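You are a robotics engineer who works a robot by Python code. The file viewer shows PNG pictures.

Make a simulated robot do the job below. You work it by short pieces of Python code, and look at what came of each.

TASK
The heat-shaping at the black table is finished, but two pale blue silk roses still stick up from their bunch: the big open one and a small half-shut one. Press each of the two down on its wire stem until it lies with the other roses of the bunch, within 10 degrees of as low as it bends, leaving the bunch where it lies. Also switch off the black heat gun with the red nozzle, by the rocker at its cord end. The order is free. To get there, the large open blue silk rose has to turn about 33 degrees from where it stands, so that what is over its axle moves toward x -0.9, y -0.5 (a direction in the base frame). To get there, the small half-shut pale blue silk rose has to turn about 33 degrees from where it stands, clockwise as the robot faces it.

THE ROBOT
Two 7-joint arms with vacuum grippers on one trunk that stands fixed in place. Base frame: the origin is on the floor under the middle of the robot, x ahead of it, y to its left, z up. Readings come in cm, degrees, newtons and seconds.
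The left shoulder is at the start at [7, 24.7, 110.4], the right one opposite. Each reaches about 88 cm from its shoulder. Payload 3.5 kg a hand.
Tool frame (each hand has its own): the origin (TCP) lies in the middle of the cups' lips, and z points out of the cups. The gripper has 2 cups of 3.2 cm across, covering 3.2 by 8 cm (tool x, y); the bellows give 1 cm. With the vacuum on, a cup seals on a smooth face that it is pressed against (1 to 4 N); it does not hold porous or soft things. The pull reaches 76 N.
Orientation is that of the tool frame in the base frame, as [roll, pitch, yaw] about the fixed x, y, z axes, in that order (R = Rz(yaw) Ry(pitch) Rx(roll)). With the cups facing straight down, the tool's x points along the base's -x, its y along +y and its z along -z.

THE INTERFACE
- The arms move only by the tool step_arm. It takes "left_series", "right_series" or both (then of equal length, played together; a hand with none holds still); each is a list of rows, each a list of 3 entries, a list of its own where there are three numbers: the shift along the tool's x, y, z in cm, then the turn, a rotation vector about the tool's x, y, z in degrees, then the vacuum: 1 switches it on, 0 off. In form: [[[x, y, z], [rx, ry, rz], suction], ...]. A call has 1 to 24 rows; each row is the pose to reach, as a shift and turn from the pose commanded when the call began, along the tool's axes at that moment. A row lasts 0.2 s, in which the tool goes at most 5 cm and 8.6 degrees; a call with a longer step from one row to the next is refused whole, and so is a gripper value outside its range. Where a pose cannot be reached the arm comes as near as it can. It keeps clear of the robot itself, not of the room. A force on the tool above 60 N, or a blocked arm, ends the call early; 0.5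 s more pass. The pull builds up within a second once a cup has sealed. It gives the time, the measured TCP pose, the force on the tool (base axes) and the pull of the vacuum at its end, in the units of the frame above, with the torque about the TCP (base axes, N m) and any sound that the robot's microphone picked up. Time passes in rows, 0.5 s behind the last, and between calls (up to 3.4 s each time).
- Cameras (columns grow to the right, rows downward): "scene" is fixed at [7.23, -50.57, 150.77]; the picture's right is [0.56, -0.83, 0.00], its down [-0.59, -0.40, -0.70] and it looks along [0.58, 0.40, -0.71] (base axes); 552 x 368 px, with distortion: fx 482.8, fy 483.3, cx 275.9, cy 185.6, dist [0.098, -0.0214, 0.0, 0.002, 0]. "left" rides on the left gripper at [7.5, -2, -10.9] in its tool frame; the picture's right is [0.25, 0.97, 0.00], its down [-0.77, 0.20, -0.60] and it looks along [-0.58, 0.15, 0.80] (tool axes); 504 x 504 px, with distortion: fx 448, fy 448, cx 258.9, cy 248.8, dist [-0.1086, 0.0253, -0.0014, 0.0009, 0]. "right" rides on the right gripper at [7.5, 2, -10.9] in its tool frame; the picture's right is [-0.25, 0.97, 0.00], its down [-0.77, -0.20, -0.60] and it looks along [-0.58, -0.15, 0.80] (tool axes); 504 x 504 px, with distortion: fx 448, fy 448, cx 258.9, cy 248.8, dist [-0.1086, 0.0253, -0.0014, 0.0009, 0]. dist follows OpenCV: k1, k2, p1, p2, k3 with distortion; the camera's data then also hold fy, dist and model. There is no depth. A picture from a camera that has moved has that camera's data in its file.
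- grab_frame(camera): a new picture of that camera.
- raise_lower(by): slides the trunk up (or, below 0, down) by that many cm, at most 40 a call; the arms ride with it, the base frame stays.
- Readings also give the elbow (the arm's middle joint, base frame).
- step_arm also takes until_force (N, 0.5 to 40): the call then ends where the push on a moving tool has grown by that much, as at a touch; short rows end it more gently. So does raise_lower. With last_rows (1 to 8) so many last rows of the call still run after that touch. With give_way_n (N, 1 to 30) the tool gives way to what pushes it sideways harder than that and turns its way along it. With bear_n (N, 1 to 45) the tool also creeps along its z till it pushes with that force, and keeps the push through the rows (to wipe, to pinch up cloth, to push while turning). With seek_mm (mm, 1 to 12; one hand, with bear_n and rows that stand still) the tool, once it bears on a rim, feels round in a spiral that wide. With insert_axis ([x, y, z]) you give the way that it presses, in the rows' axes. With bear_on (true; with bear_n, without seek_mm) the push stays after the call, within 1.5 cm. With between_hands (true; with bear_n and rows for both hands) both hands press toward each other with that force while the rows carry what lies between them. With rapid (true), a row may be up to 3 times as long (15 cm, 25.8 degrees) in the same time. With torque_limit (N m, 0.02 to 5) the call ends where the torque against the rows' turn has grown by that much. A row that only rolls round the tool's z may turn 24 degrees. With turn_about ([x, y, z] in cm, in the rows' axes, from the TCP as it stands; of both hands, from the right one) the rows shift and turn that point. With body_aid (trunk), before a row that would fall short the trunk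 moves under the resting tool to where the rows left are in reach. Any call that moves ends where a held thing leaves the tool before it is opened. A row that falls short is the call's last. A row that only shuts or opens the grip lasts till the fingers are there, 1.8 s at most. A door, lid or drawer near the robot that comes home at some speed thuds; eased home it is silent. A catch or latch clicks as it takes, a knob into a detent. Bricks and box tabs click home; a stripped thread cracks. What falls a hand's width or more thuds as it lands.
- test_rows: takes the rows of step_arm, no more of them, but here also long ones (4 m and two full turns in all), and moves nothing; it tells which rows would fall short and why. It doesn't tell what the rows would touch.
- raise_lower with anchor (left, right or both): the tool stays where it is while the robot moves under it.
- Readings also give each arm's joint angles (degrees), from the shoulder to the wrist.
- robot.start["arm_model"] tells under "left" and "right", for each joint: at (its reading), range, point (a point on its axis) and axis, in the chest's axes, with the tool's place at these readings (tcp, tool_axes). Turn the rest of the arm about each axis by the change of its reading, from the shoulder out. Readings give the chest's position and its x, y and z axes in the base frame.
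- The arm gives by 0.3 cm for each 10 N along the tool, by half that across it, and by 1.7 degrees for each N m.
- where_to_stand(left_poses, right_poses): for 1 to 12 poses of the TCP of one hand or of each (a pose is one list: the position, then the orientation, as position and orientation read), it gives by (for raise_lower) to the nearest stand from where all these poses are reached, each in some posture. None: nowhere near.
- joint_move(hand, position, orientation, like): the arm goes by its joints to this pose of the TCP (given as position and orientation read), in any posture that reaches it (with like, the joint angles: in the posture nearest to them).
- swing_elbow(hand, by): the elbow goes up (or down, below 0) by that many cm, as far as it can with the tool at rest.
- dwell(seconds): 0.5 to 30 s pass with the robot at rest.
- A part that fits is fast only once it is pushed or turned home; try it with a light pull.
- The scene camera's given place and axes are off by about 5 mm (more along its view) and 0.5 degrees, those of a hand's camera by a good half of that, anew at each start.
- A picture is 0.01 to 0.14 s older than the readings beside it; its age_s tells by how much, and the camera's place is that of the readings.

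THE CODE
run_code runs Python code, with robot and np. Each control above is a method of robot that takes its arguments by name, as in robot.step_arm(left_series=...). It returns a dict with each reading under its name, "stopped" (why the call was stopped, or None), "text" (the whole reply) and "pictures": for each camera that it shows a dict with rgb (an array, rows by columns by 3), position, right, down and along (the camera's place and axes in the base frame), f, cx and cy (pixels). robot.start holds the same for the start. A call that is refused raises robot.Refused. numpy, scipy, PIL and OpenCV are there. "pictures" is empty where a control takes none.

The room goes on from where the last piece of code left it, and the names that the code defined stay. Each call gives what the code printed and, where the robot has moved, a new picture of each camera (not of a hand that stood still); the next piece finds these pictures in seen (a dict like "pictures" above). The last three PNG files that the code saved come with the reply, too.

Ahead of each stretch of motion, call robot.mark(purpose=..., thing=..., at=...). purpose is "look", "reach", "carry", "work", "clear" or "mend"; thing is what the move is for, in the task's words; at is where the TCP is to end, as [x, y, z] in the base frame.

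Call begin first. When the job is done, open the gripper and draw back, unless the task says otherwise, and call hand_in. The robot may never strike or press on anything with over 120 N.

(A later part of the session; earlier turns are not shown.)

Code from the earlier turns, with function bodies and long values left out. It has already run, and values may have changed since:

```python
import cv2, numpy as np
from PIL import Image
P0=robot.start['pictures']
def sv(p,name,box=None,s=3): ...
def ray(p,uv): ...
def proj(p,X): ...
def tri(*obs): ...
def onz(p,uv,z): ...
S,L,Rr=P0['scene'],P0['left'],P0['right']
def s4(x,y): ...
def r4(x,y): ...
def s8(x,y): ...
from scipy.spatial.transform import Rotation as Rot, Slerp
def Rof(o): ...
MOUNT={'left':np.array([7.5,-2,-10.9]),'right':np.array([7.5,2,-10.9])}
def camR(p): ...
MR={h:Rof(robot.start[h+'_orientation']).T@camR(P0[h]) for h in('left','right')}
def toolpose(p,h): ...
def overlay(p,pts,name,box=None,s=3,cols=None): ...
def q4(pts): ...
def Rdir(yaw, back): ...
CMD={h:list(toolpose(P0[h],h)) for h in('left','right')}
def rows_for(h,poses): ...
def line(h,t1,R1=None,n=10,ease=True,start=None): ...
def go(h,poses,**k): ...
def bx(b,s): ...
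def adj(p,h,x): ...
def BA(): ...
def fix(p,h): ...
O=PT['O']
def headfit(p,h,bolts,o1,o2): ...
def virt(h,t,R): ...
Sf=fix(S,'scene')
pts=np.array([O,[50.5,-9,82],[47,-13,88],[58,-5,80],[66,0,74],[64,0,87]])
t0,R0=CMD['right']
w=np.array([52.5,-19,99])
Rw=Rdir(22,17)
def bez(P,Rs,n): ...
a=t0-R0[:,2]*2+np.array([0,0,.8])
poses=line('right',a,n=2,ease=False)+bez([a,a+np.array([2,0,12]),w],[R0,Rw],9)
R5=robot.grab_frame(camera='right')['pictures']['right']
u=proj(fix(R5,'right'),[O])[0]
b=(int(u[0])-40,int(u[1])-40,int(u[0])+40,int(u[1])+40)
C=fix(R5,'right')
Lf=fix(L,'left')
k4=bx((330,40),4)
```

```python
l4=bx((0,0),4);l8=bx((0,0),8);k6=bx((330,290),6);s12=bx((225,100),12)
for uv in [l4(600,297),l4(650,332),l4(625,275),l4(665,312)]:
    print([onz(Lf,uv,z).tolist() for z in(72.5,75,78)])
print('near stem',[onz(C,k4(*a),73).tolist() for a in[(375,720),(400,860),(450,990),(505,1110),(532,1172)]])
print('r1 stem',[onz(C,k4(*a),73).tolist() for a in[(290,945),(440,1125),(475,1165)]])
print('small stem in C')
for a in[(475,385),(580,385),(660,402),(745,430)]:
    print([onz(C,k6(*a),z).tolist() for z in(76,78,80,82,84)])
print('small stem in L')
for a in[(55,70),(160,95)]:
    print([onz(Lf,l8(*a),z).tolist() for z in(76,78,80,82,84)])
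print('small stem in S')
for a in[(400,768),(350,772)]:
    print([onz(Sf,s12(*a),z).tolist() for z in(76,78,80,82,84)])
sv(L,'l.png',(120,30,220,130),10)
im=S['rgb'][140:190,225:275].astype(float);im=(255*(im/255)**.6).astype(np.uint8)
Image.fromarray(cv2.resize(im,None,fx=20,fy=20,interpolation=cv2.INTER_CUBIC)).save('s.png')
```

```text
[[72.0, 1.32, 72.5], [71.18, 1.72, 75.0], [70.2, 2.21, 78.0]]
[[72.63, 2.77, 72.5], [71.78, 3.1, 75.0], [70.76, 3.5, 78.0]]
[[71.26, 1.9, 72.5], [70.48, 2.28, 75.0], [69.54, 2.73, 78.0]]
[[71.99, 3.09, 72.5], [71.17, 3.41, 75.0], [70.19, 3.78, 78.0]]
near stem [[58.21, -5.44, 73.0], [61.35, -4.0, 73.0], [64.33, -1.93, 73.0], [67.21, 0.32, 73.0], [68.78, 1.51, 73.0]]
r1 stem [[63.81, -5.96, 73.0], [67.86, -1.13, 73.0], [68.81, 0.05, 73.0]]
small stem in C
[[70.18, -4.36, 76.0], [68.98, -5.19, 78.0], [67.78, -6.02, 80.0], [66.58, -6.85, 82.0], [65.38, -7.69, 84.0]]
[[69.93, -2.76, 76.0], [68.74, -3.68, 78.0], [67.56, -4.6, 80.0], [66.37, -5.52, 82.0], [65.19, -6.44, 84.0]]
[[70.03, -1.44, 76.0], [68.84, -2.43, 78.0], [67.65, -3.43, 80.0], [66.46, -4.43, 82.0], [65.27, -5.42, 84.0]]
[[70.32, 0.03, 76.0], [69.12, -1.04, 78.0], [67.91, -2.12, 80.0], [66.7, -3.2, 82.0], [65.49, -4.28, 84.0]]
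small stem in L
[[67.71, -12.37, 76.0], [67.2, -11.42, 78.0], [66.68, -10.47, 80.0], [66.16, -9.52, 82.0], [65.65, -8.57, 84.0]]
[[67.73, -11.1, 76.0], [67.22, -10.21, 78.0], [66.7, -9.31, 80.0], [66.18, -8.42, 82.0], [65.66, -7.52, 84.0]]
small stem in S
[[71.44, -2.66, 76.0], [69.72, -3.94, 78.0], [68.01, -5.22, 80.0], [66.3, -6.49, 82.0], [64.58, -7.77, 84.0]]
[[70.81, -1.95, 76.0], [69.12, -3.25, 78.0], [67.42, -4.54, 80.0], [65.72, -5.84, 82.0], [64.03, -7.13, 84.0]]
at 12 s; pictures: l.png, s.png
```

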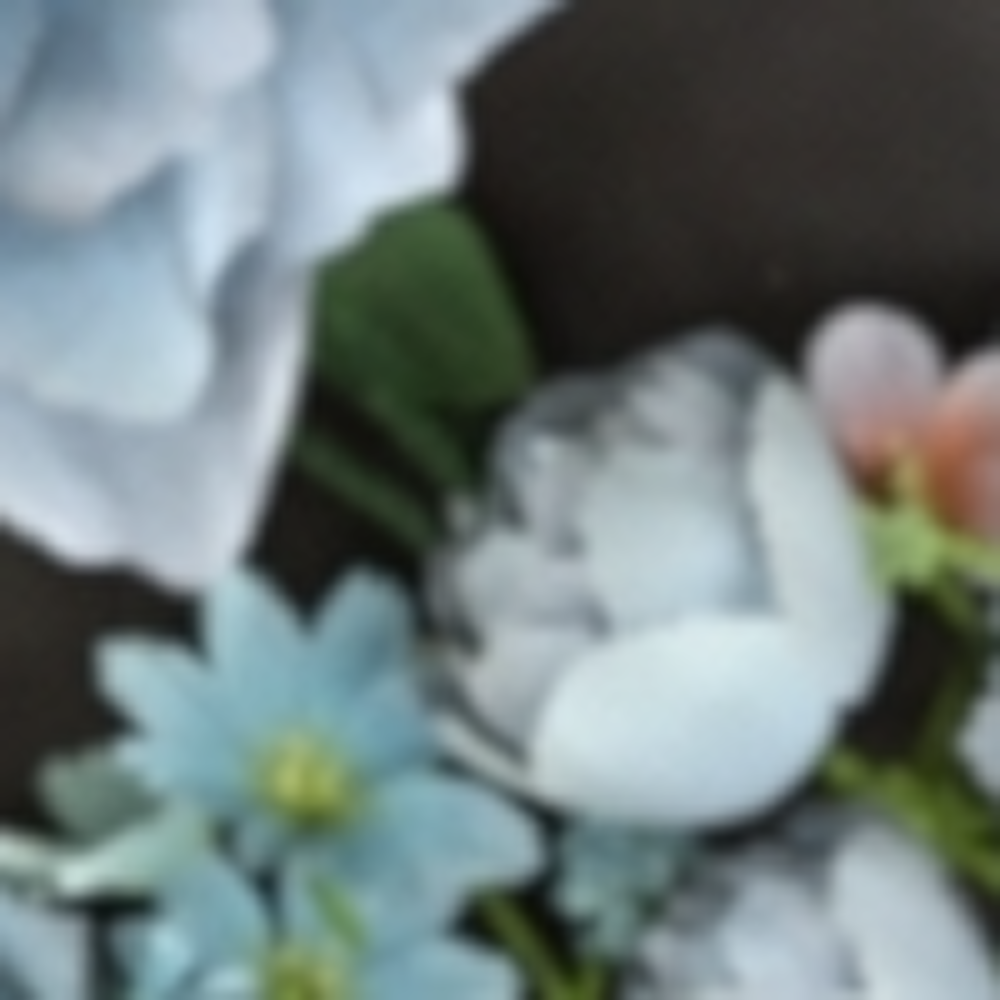

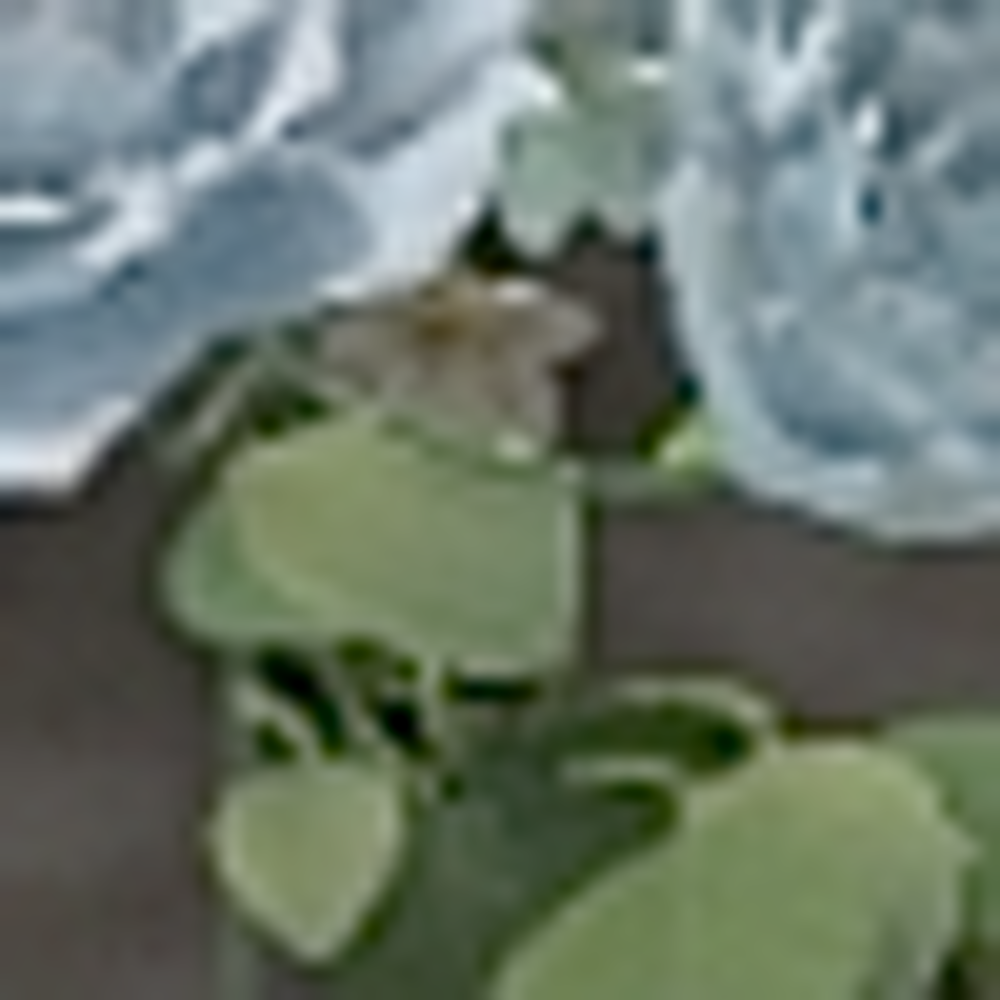

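```python
s20=bx((225,140),20)
cs=np.array([s20(*a) for a in[(700,478),(620,485),(560,478),(480,455),(400,425),(340,400),(290,372),(250,345)]])
cs=np.vstack([np.linspace(a,b,10) for a,b in zip(cs,cs[1:])])
for a in[(475,385),(580,385),(660,402),(745,430)]:
    o=[tri((C,k6(*a)),(Sf,u)) for u in cs];print(min(o,key=lambda x:x[1][0]))
l10=bx((120,30),10)
for a in[(305,455),(425,545),(350,390),(460,490)]:
    o=[tri((Lf,l10(*a)),(Sf,u)) for u in cs];print(min(o,key=lambda x:x[1][0]))
for u in cs[::10]:print(u.round(1),[onz(Sf,u,z).tolist() for z in (73,76,79)])
```

```text
(array([66.5 , -6.84, 82.07]), [0.06, 0.06])
(array([67.55, -4.59, 80.  ]), [0.01, 0.01])
(array([68.53, -2.67, 78.51]), [0.02, 0.02])
(array([69.91, -0.33, 76.69]), [0.01, 0.01])
(array([71.33,  1.76, 74.91]), [0.01, 0.01])
(array([72.41,  2.92, 73.61]), [0.01, 0.01])
(array([70.15,  2.33, 76.4 ]), [0.07, 0.07])
(array([71.35,  3.34, 74.97]), [0.07, 0.07])
[259.5 163.4] [[74.26, -1.04, 73.0], [71.68, -2.95, 76.0], [69.1, -4.85, 79.0]]
[255.5 163.8] [[73.63, -0.34, 73.0], [71.07, -2.27, 76.0], [68.52, -4.2, 79.0]]
[252.5 163.4] [[73.32, 0.31, 73.0], [70.78, -1.64, 76.0], [68.24, -3.6, 79.0]]
[248.5 162.3] [[73.11, 1.32, 73.0], [70.57, -0.67, 76.0], [68.04, -2.67, 79.0]]
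[244.5 160.8] [[72.99, 2.41, 73.0], [70.46, 0.37, 76.0], [67.93, -1.66, 79.0]]
[241.5 159.5] [[72.94, 3.26, 73.0], [70.41, 1.19, 76.0], [67.88, -0.88, 79.0]]
[239.  158.1] [[72.99, 4.04, 73.0], [70.46, 1.94, 76.0], [67.93, -0.16, 79.0]]
at 12 s; pictures: none, as the robot has not moved
```

```python
Rs=Rdir(58,17);w=np.array([66,-8.8,101.0])
poses=bez([CMD['right'][0],[59,-14,102],w],[CMD['right'][1],Rs],8)
tr=robot.test_rows(right_series=rows_for('right',poses))['text'];print(tr)
print(proj(virt('right',w,Rs),[[64.5,-11,89]]))
if 'every row' in tr:
    robot.mark(purpose='reach',thing='small half-shut pale blue silk rose',at=list(map(float,w)))
    r=go('right',poses)
    R6=robot.grab_frame(camera='right')['pictures']['right']
    sv(R6,'r.png',(100,0,400,260),4)
```

```text
every row is in reach
[[269.31606926 110.80382848]]
t: 14.5
left_position: [63.23, 11.4, 110.92]
left_orientation: [179.9, 0.0, 180.0]
left_wrist_force: [0.0, 0.2, 0.0]
left_wrist_torque: [-0.01, 0.0, 0.03]
left_pull: 0.1
left_joint angles: [141.5, -7.7, 13.5, 66.9, 9.0, -73.8, 6.6]
left_elbow: [31.26, 19.02, 136.42]
right_position: [66.25, -8.78, 100.68]
right_orientation: [179.2, -16.9, -121.9]
right_wrist_force: [0.5, 0.3, 0.0]
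right_wrist_torque: [0.03, 0.05, 0.0]
right_pull: 0.1
right_joint angles: [120.6, -19.5, -1.2, 45.1, -2.6, -87.2, -40.2]
right_elbow: [37.39, -12.84, 124.91]
right joints allow a turn about the tool's z of: [30.0, -180.0]
trunk travel left (down, up): [-60.0, 24.0]
chest position: [0.04, 0.0, 110.5]
chest axes: [[1.0, 0.0, -0.0003], [0.0, 1.0, 0.0], [0.0003, 0.0, 1.0]]
at 15 s; pictures: scene, right, r.png
```

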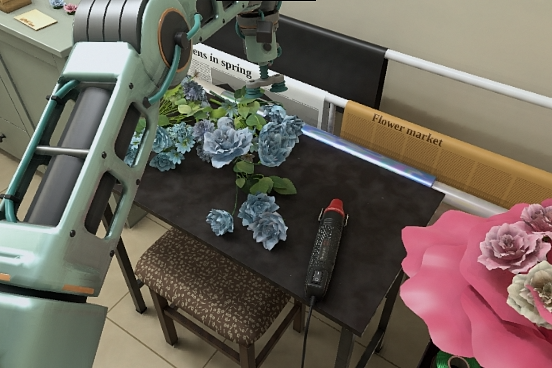

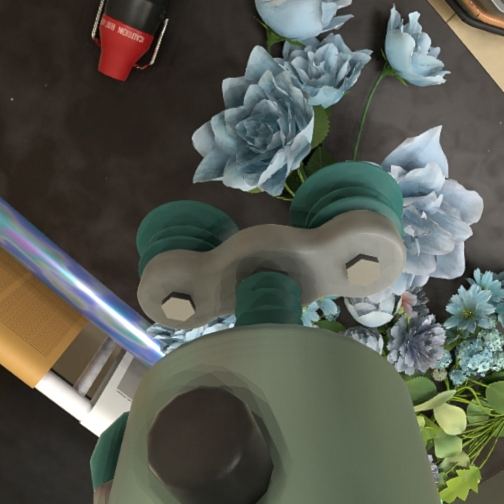

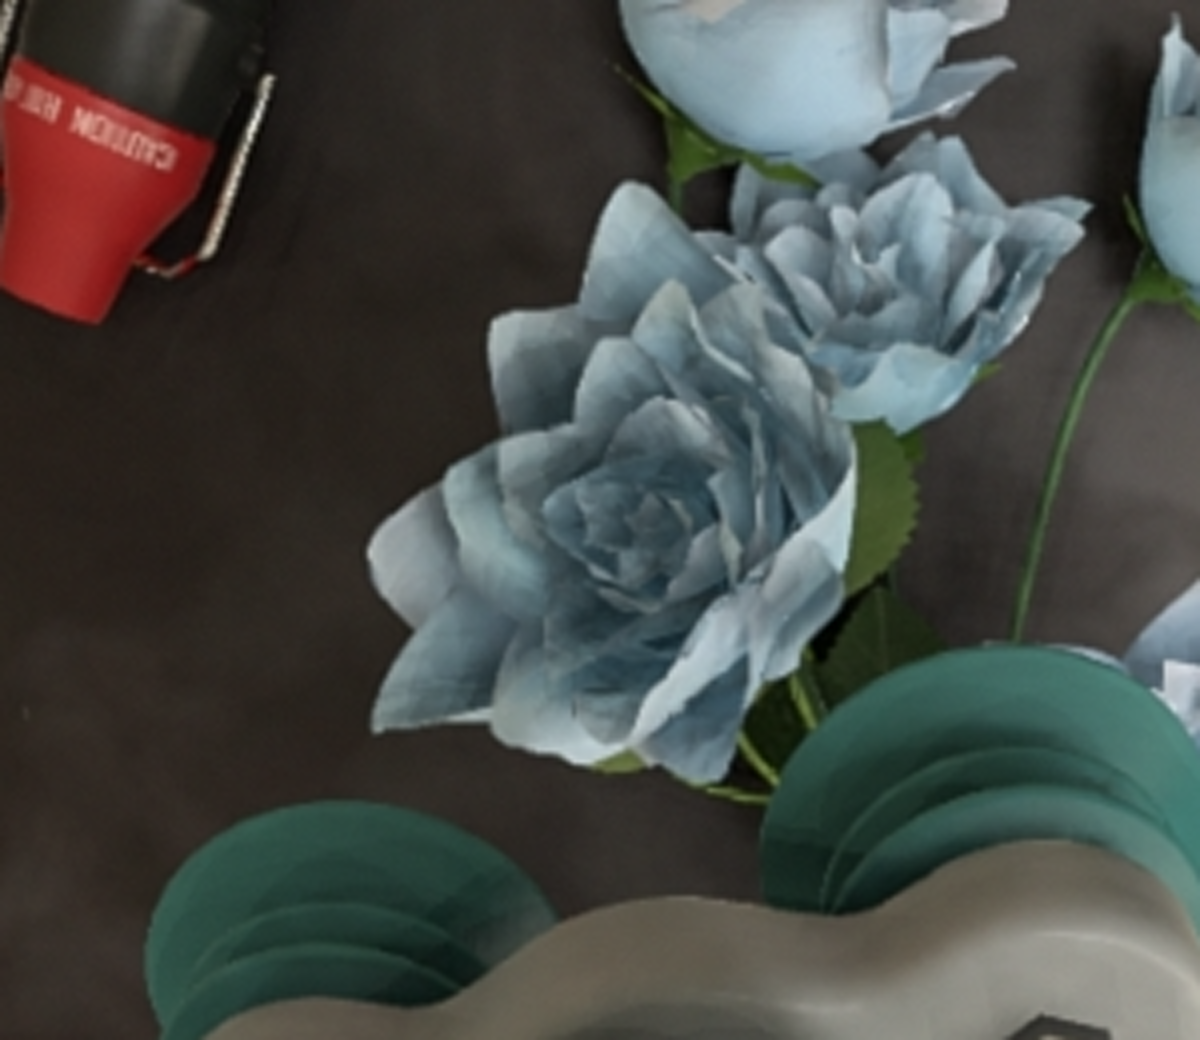

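```python
D=fix(R6,'right');d4=bx((100,0),4)
print('heart',tri((Sf,s12(578,570)),(D,d4(645,525))))
print('tip a',tri((Sf,s12(640,793)),(D,d4(632,182))))
print('tip b',tri((Sf,s12(725,722)),(D,d4(492,322))))
print('tip c',tri((Sf,s12(808,570)),(D,d4(368,550))))
print('tip d',tri((C,k6(607,655)),(D,d4(715,783))))
print('tip e',tri((C,k6(490,640)),(D,d4(640,740))))
print('tip f',tri((C,k6(560,530)),(D,d4(845,580))))
print('big tip',tri((Sf,s8(305,625)),(D,(441,126))))
# epipolar guides in the scene picture for a few petal tips
im=cv2.resize(S['rgb'][100:190,225:315],None,fx=12,fy=12,interpolation=cv2.INTER_CUBIC).copy()
for a,col in[((375,730),(255,0,0)),((715,783),(255,255,0)),((640,740),(0,255,0)),((855,450),(255,0,255)),((750,285),(0,255,255)),((645,525),(255,255,255))]:
    for z in range(83,94):
        u=proj(Sf,onz(D,d4(*a),z))[0];q=(int((u[0]-225+.5)*12),int((u[1]-100+.5)*12));cv2.circle(im,q,3,col,-1)
        if z%2==0:cv2.putText(im,str(z),q,0,.45,col,1)
Image.fromarray(im).save('s.png')
```

```text
heart (array([ 65.8 , -10.47,  88.88]), [0.07, 0.07])
tip a (array([ 62.79, -13.69,  87.98]), [0.1, 0.1])
tip b (array([ 65.34, -13.77,  87.62]), [0.03, 0.03])
tip c (array([ 68.85, -13.01,  87.93]), [0.03, 0.03])
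tip d (array([67.94, -6.34, 85.82]), [0.51, 0.51])
tip e (array([68.34, -7.57, 85.35]), [0.56, 0.56])
tip f (array([64.49, -7.95, 88.08]), [0.08, 0.08])
big tip (array([58.22, -2.62, 85.05]), [0.01, 0.01])
at 15 s; pictures: s.png
```

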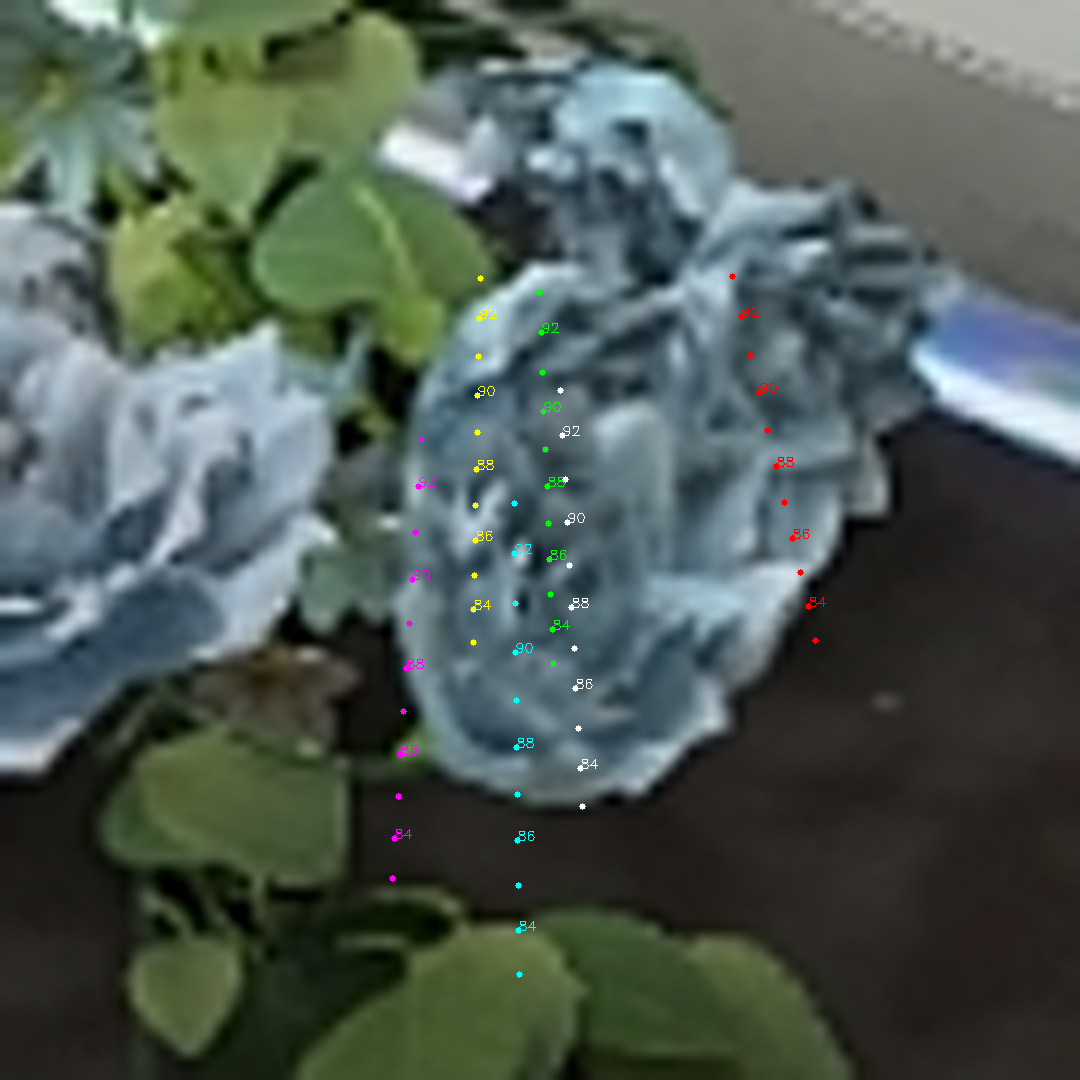

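```python
HG=np.array([72.7,3.7,73.0]);ds=np.array([-0.47,-0.883,0]);Z=np.array([0,0,1.])
def arc(H,d,r,e): return H+r*(np.cos(np.radians(e))*d+np.sin(np.radians(e))*Z)
def lean_s(e): return np.interp(e,[18,52.6],[2,17])
a=arc(HG,ds,22.8,52.6);print(a)
robot.mark(purpose='reach',thing='small half-shut pale blue silk rose',at=list(map(float,a+2.2*Z)))
r=go('right',line('right',a+2.2*Z,Rdir(60,17),n=4))
poses=line('right',a,n=5,ease=False)+[(arc(HG,ds,22.8,e),Rdir(60,lean_s(e))) for e in np.linspace(51.4,39,11)]
robot.mark(purpose='work',thing='small half-shut pale blue silk rose',at=list(map(float,poses[-1][0])))
r=go('right',poses,until_force=6)
R7=robot.grab_frame(camera='right')['pictures']['right'];S7=robot.grab_frame(camera='scene')['pictures']['scene']
def cmp(a,b,box,s,name):
    x=np.hstack([p['rgb'][box[1]:box[3],box[0]:box[2]] for p in(a,b)])
    Image.fromarray(cv2.resize(x,None,fx=s,fy=s,interpolation=cv2.INTER_CUBIC)).save(name)
cmp(S,S7,(190,90,330,260),5,'s.png')
```

```text
[66.1913605  -8.52793336 91.11265335]
t: 15.8
left_position: [63.23, 11.4, 110.91]
left_orientation: [179.9, 0.0, 180.0]
left_wrist_force: [-0.2, -0.2, 0.1]
left_wrist_torque: [0.03, 0.02, -0.02]
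left_pull: 0.1
left_joint angles: [141.5, -7.7, 13.5, 66.9, 9.0, -73.8, 6.6]
left_elbow: [31.33, 19.18, 136.3]
right_position: [66.5, -8.38, 92.92]
right_orientation: [179.1, -17.1, -120.1]
right_wrist_force: [0.5, 0.3, -0.1]
right_wrist_torque: [0.0, 0.02, 0.01]
right_pull: 0.1
right_joint angles: [114.6, -21.0, -3.3, 47.0, -3.1, -79.5, -40.3]
right_elbow: [38.76, -11.85, 121.45]
right joints allow a turn about the tool's z of: [90.0, -180.0]
trunk travel left (down, up): [-60.0, 24.0]
chest position: [0.04, 0.0, 110.5]
chest axes: [[1.0, 0.0, -0.0003], [0.0, 1.0, 0.0], [0.0003, 0.0, 1.0]]
t: 19.5
left_position: [63.21, 11.4, 110.92]
left_orientation: [179.9, 0.0, 180.0]
left_wrist_force: [-0.1, -0.1, 0.7]
left_wrist_torque: [-0.03, 0.0, -0.02]
left_pull: 0.1
left_joint angles: [141.5, -7.7, 13.5, 66.9, 9.0, -73.8, 6.6]
left_elbow: [31.33, 19.18, 136.3]
right_position: [64.58, -11.99, 87.09]
right_orientation: [179.3, -11.3, -120.1]
right_wrist_force: [-0.8, 0.5, 0.3]
right_wrist_torque: [0.03, -0.01, 0.02]
right_pull: 0.1
right_joint angles: [117.6, -17.9, -2.3, 64.1, -5.4, -60.8, -41.2]
right_elbow: [38.69, -14.22, 123.34]
right joints allow a turn about the tool's z of: [280.0, -80.0]
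trunk travel left (down, up): [-60.0, 24.0]
chest position: [0.03, 0.0, 110.5]
chest axes: [[1.0, 0.0, -0.0002], [0.0, 1.0, 0.0], [0.0002, 0.0, 1.0]]
at 19 s; pictures: scene, right, s.png
```

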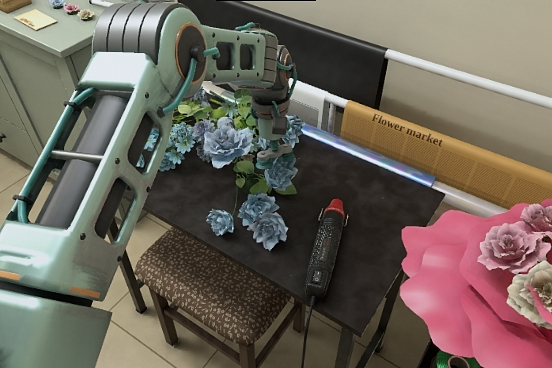

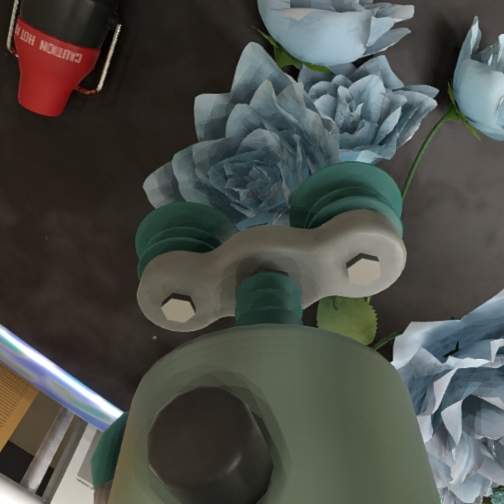

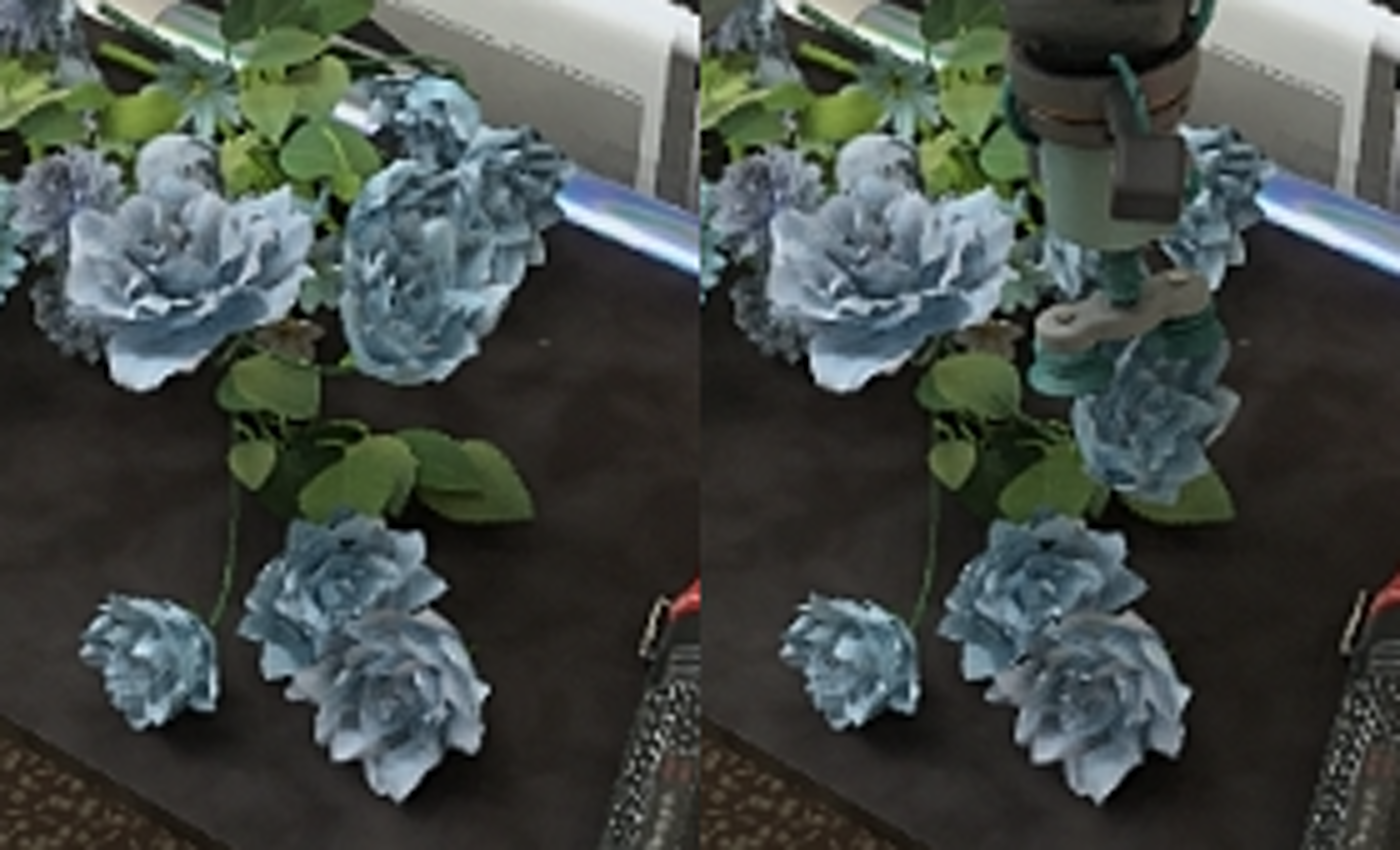

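```python
sv(R7,'r.png',(100,0,400,260),4)
sv(S7,'s.png',(240,130,330,220),12)
```

```text
at 19 s; pictures: r.png, s.png
```

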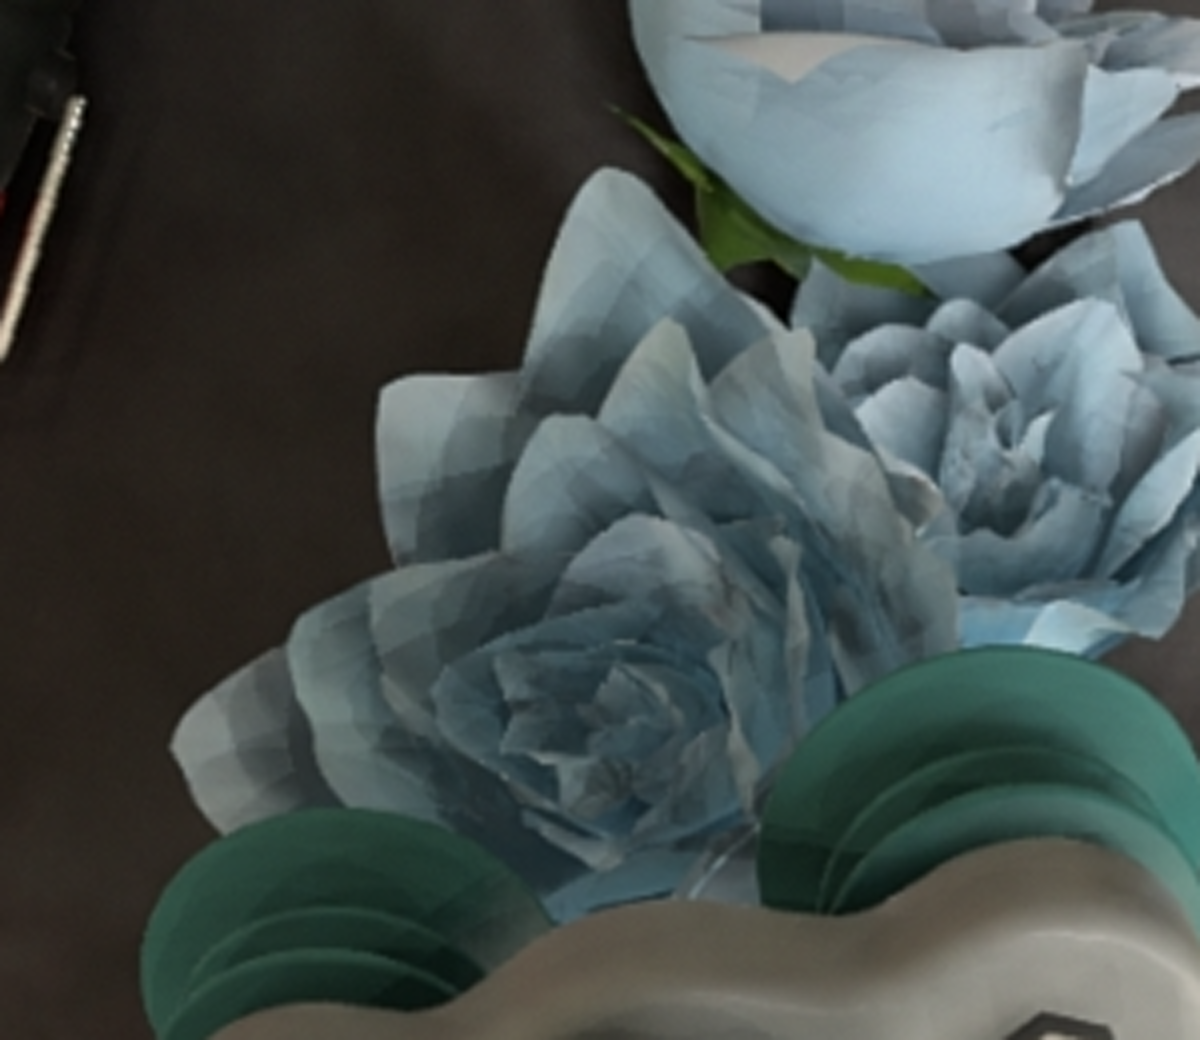

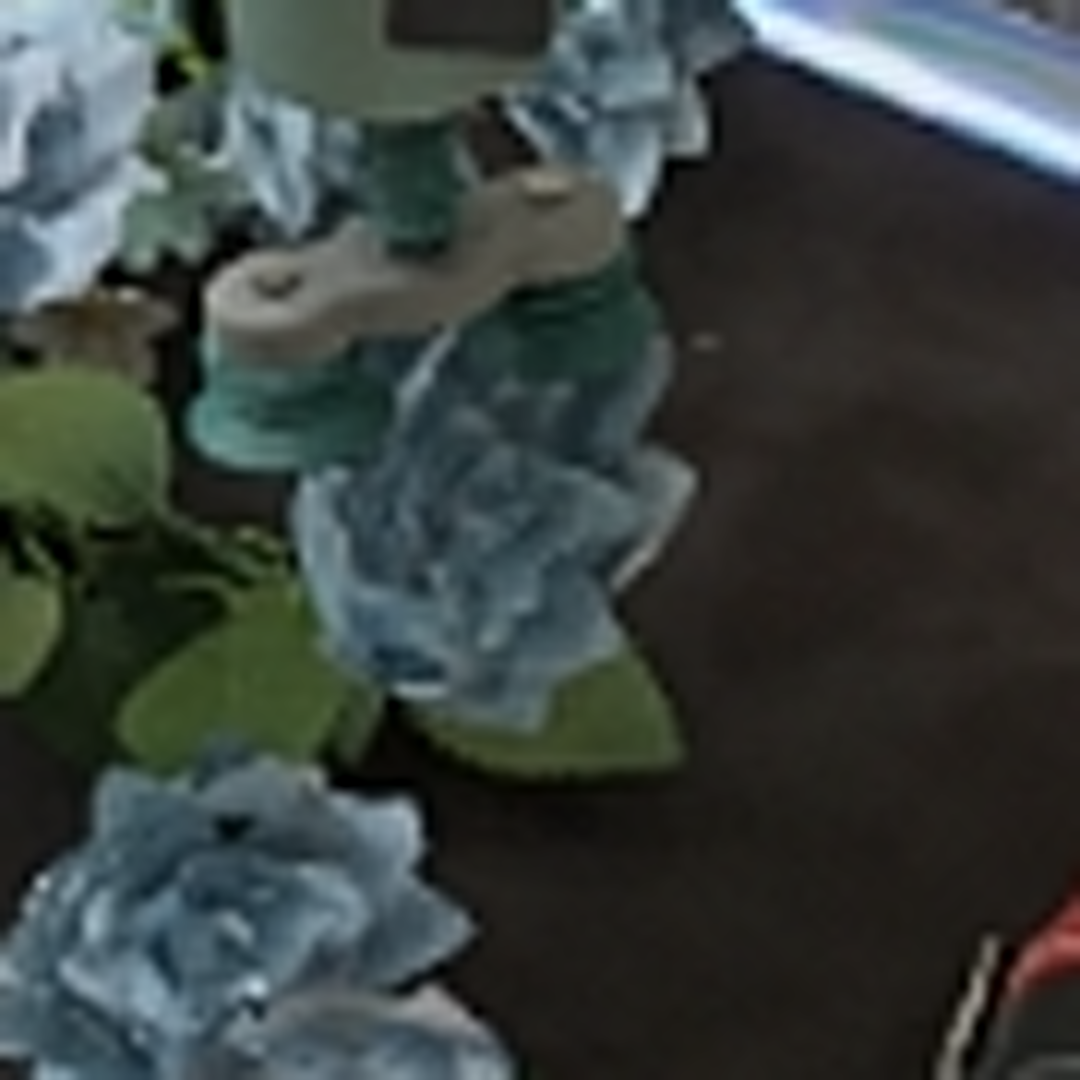

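```python
E=fix(R7,'right');t12=bx((240,130),12)
old={'heart':tri((Sf,s12(578,570)),(D,d4(645,525)))[0],'a':tri((Sf,s12(640,793)),(D,d4(632,182)))[0],'b':tri((Sf,s12(725,722)),(D,d4(492,322)))[0],'c':tri((Sf,s12(808,570)),(D,d4(368,550)))[0]}
new={'heart':tri((Sf,t12(500,500)),(E,d4(635,715))),'a':tri((Sf,t12(538,727)),(E,d4(607,167))),'b':tri((Sf,t12(620,645)),(E,d4(382,385))),'c':tri((Sf,t12(695,475)),(E,d4(171,745)))}
def pol(H,d,X):
    v=X-H;h=v@d;return round(np.hypot(h,v[2]),2),round(np.degrees(np.arctan2(v[2],h)),1),round(v@np.cross(Z,d),2)
for k in old:print(k,old[k],new[k],(new[k][0]-old[k]).round(2),pol(HG,ds,old[k]),pol(HG,ds,new[k][0]))
```

```text
heart [ 65.8  -10.47  88.88] (array([ 64.24, -13.26,  85.17]), [0.32, 0.32]) [-1.56 -2.79 -3.71] (np.float64(22.37), np.float64(45.2), np.float64(0.57)) (np.float64(22.52), np.float64(32.7), np.float64(0.5))
a [ 62.79 -13.69  87.98] (array([ 61.42, -16.18,  83.94]), [0.08, 0.08]) [-1.37 -2.49 -4.04] (np.float64(25.0), np.float64(36.8), np.float64(-0.58)) (np.float64(25.34), np.float64(25.6), np.float64(-0.62))
b [ 65.34 -13.77  87.62] (array([ 63.93, -16.24,  83.75]), [0.01, 0.01]) [-1.41 -2.47 -3.87] (np.float64(23.88), np.float64(37.7), np.float64(1.71)) (np.float64(24.24), np.float64(26.3), np.float64(1.63))
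c [ 68.85 -13.01  87.93] (array([ 67.35, -15.48,  84.46]), [0.02, 0.02]) [-1.5  -2.47 -3.47] (np.float64(22.3), np.float64(42.0), np.float64(4.45)) (np.float64(22.58), np.float64(30.5), np.float64(4.29))
at 19 s; pictures: none, as the robot has not moved
```

```python
ds2=np.array([-0.49,-0.872,0]);H2=HG+0.6*ds2-0.8*Z
t0=CMD['right'][0];r0,e0,l0=pol(H2,ds2,t0);print(r0,e0,l0)
lat=np.cross(Z,ds2)
es=np.r_[np.linspace(e0,e0-16,9)[1:],np.linspace(e0-17,e0-23,7)]
poses=[(arc(H2,ds2,r0,e)+lat*(l0+0.3*(e0-e)/23),Rdir(60,np.interp(e,[e0-23,e0],[2,11]))) for e in es]
print(poses[-1][0])
robot.mark(purpose='work',thing='small half-shut pale blue silk rose',at=list(map(float,poses[-1][0])))
r=go('right',poses,until_force=2.5)
R8=robot.grab_frame(camera='right')['pictures']['right'];S8=robot.grab_frame(camera='scene')['pictures']['scene']
cmp(S,S8,(190,90,330,260),5,'s2.png')
sv(R8,'r.png',(100,0,400,260),4)
sv(S8,'s.png',(240,160,330,250),12)
```

```text
22.86 41.5 0.4
[ 62.39384741 -16.07000788  79.45358445]
t: 23.2
left_position: [63.21, 11.44, 110.92]
left_orientation: [179.9, 0.0, 180.0]
left_wrist_force: [-1.0, 0.3, 0.1]
left_wrist_torque: [0.0, 0.0, -0.02]
left_pull: 0.1
left_joint angles: [141.5, -7.7, 13.5, 66.9, 9.0, -73.8, 6.6]
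left_elbow: [30.74, 18.94, 136.23]
right_position: [62.85, -15.24, 81.16]
right_orientation: [179.2, -4.0, -120.1]
right_wrist_force: [-0.1, 0.2, 0.1]
right_wrist_torque: [0.0, 0.01, 0.0]
right_pull: 0.1
right_joint angles: [116.3, -13.3, -2.7, 74.9, -8.1, -43.8, -43.9]
right_elbow: [39.63, -16.71, 123.31]
right joints allow a turn about the tool's z of: [270.0, -90.0]
trunk travel left (down, up): [-60.0, 24.0]
chest position: [0.02, 0.02, 110.49]
chest axes: [[1.0, 0.0001, -0.0001], [-0.0001, 1.0, -0.0002], [0.0001, 0.0002, 1.0]]
stopped in row 12 (right hand): the force on the tool changed by as much as was asked; the commanded pose now lies on the row's line, as far along as the tool got
at 23 s; pictures: scene, right, s2.png, r.png, s.png
```

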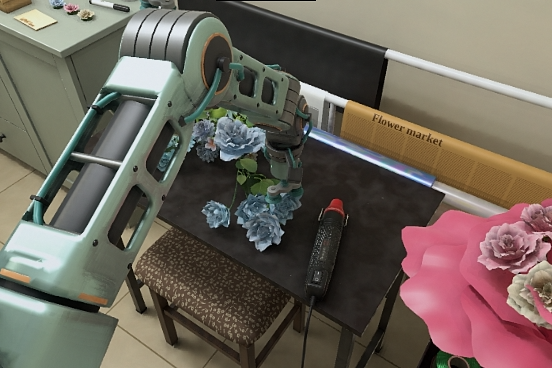

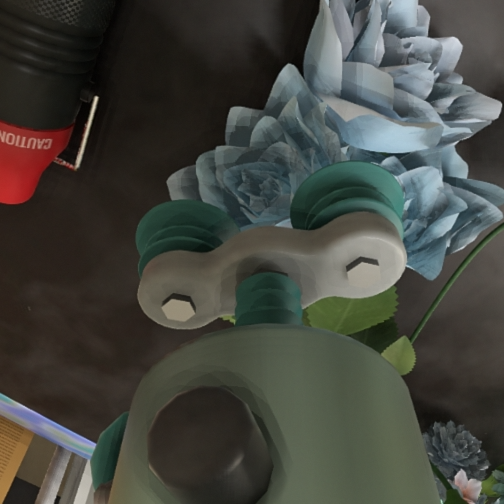

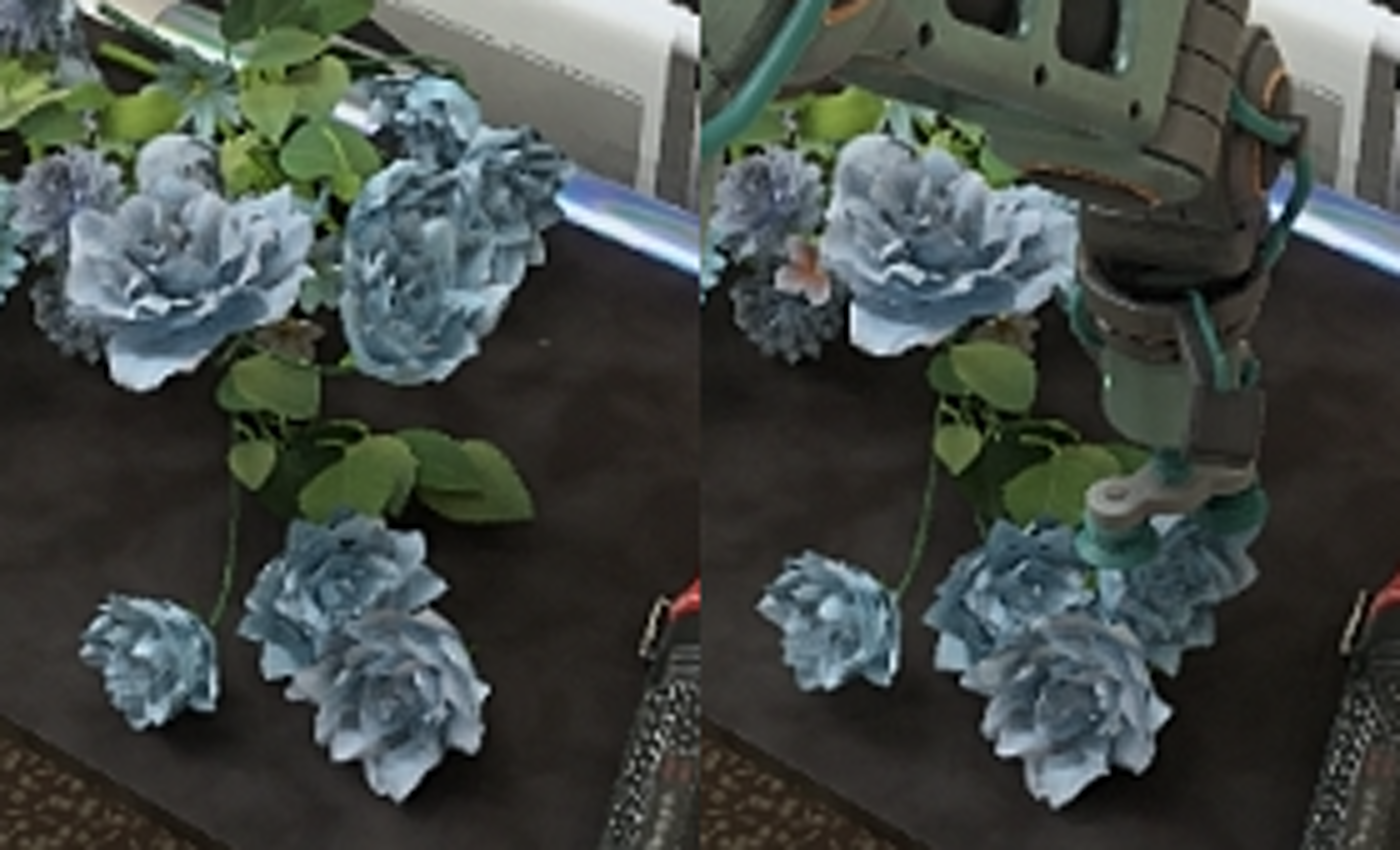

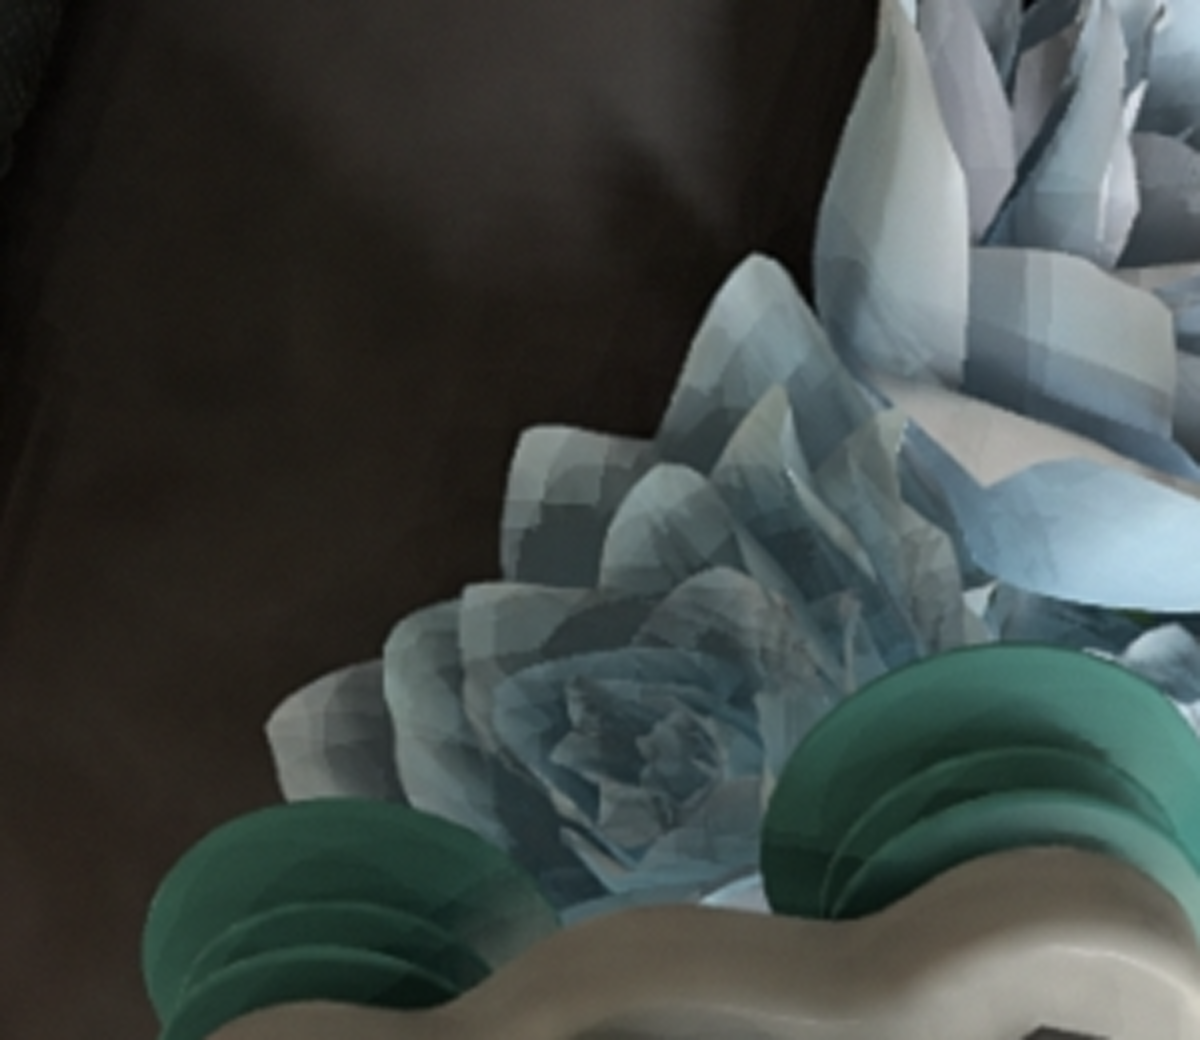

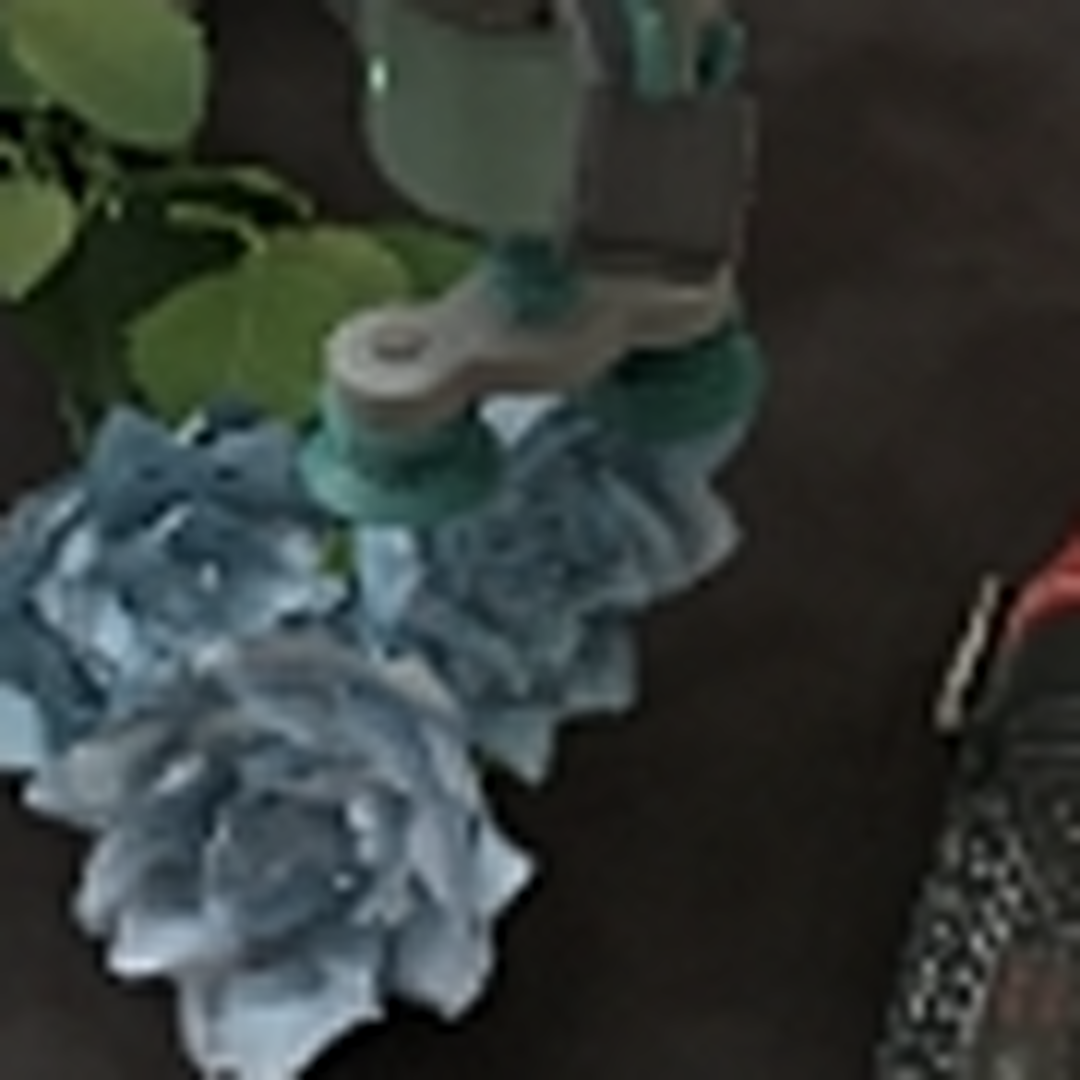

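```python
F8=fix(R8,'right');u12=bx((240,160),12)
new8={'heart':tri((Sf,u12(545,555)),(F8,d4(675,745))),'a':tri((Sf,u12(535,783)),(F8,d4(757,254))),'b':tri((Sf,u12(632,705)),(F8,d4(520,432))),'c':tri((Sf,u12(738,535)),(F8,d4(265,727)))}
for k in old:print(k,old[k],new8[k],pol(H2,ds2,old[k]),pol(H2,ds2,new8[k][0]))
def kab(A,B):
    A=np.array(A);B=np.array(B);R,_=Rot.align_vectors(B-B.mean(0),A-A.mean(0));return R,B.mean(0)-R.apply(A.mean(0))
print(kab([old[k] for k in 'abc']+[old['heart']],[new8[k][0] for k in 'abc']+[new8['heart'][0]])[0].as_rotvec(degrees=True))
Sn=robot.grab_frame(camera='scene')['pictures']['scene']
sv(S,'s0.png',(190,110,310,260),8);sv(Sn,'s1.png',(190,110,310,260),8)
Ln=robot.grab_frame(camera='left')['pictures']['left']
cmp(L,Ln,(0,0,260,260),3,'l.png')
```

```text
heart [ 65.8  -10.47  88.88] (array([ 62.96, -15.26,  77.61]), [0.27, 0.27]) (np.float64(22.52), np.float64(47.8), np.float64(0.93)) (np.float64(21.4), np.float64(14.6), np.float64(0.8))
a [ 62.79 -13.69  87.98] (array([ 59.61, -17.47,  76.3 ]), [0.11, 0.11]) (np.float64(25.02), np.float64(39.1), np.float64(-0.12)) (np.float64(24.62), np.float64(9.6), np.float64(-1.04))
b [ 65.34 -13.77  87.62] (array([ 62.29, -17.73,  75.84]), [0.06, 0.06]) (np.float64(23.88), np.float64(40.2), np.float64(2.14)) (np.float64(23.47), np.float64(8.9), np.float64(1.42))
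c [ 68.85 -13.01  87.93] (array([ 65.81, -17.64,  76.85]), [0.02, 0.02]) (np.float64(22.34), np.float64(44.8), np.float64(4.83)) (np.float64(21.88), np.float64(12.3), np.float64(4.45))
[ 9.6121358  -5.34660748 -7.84739305]
at 23 s; pictures: s0.png, s1.png, l.png
```

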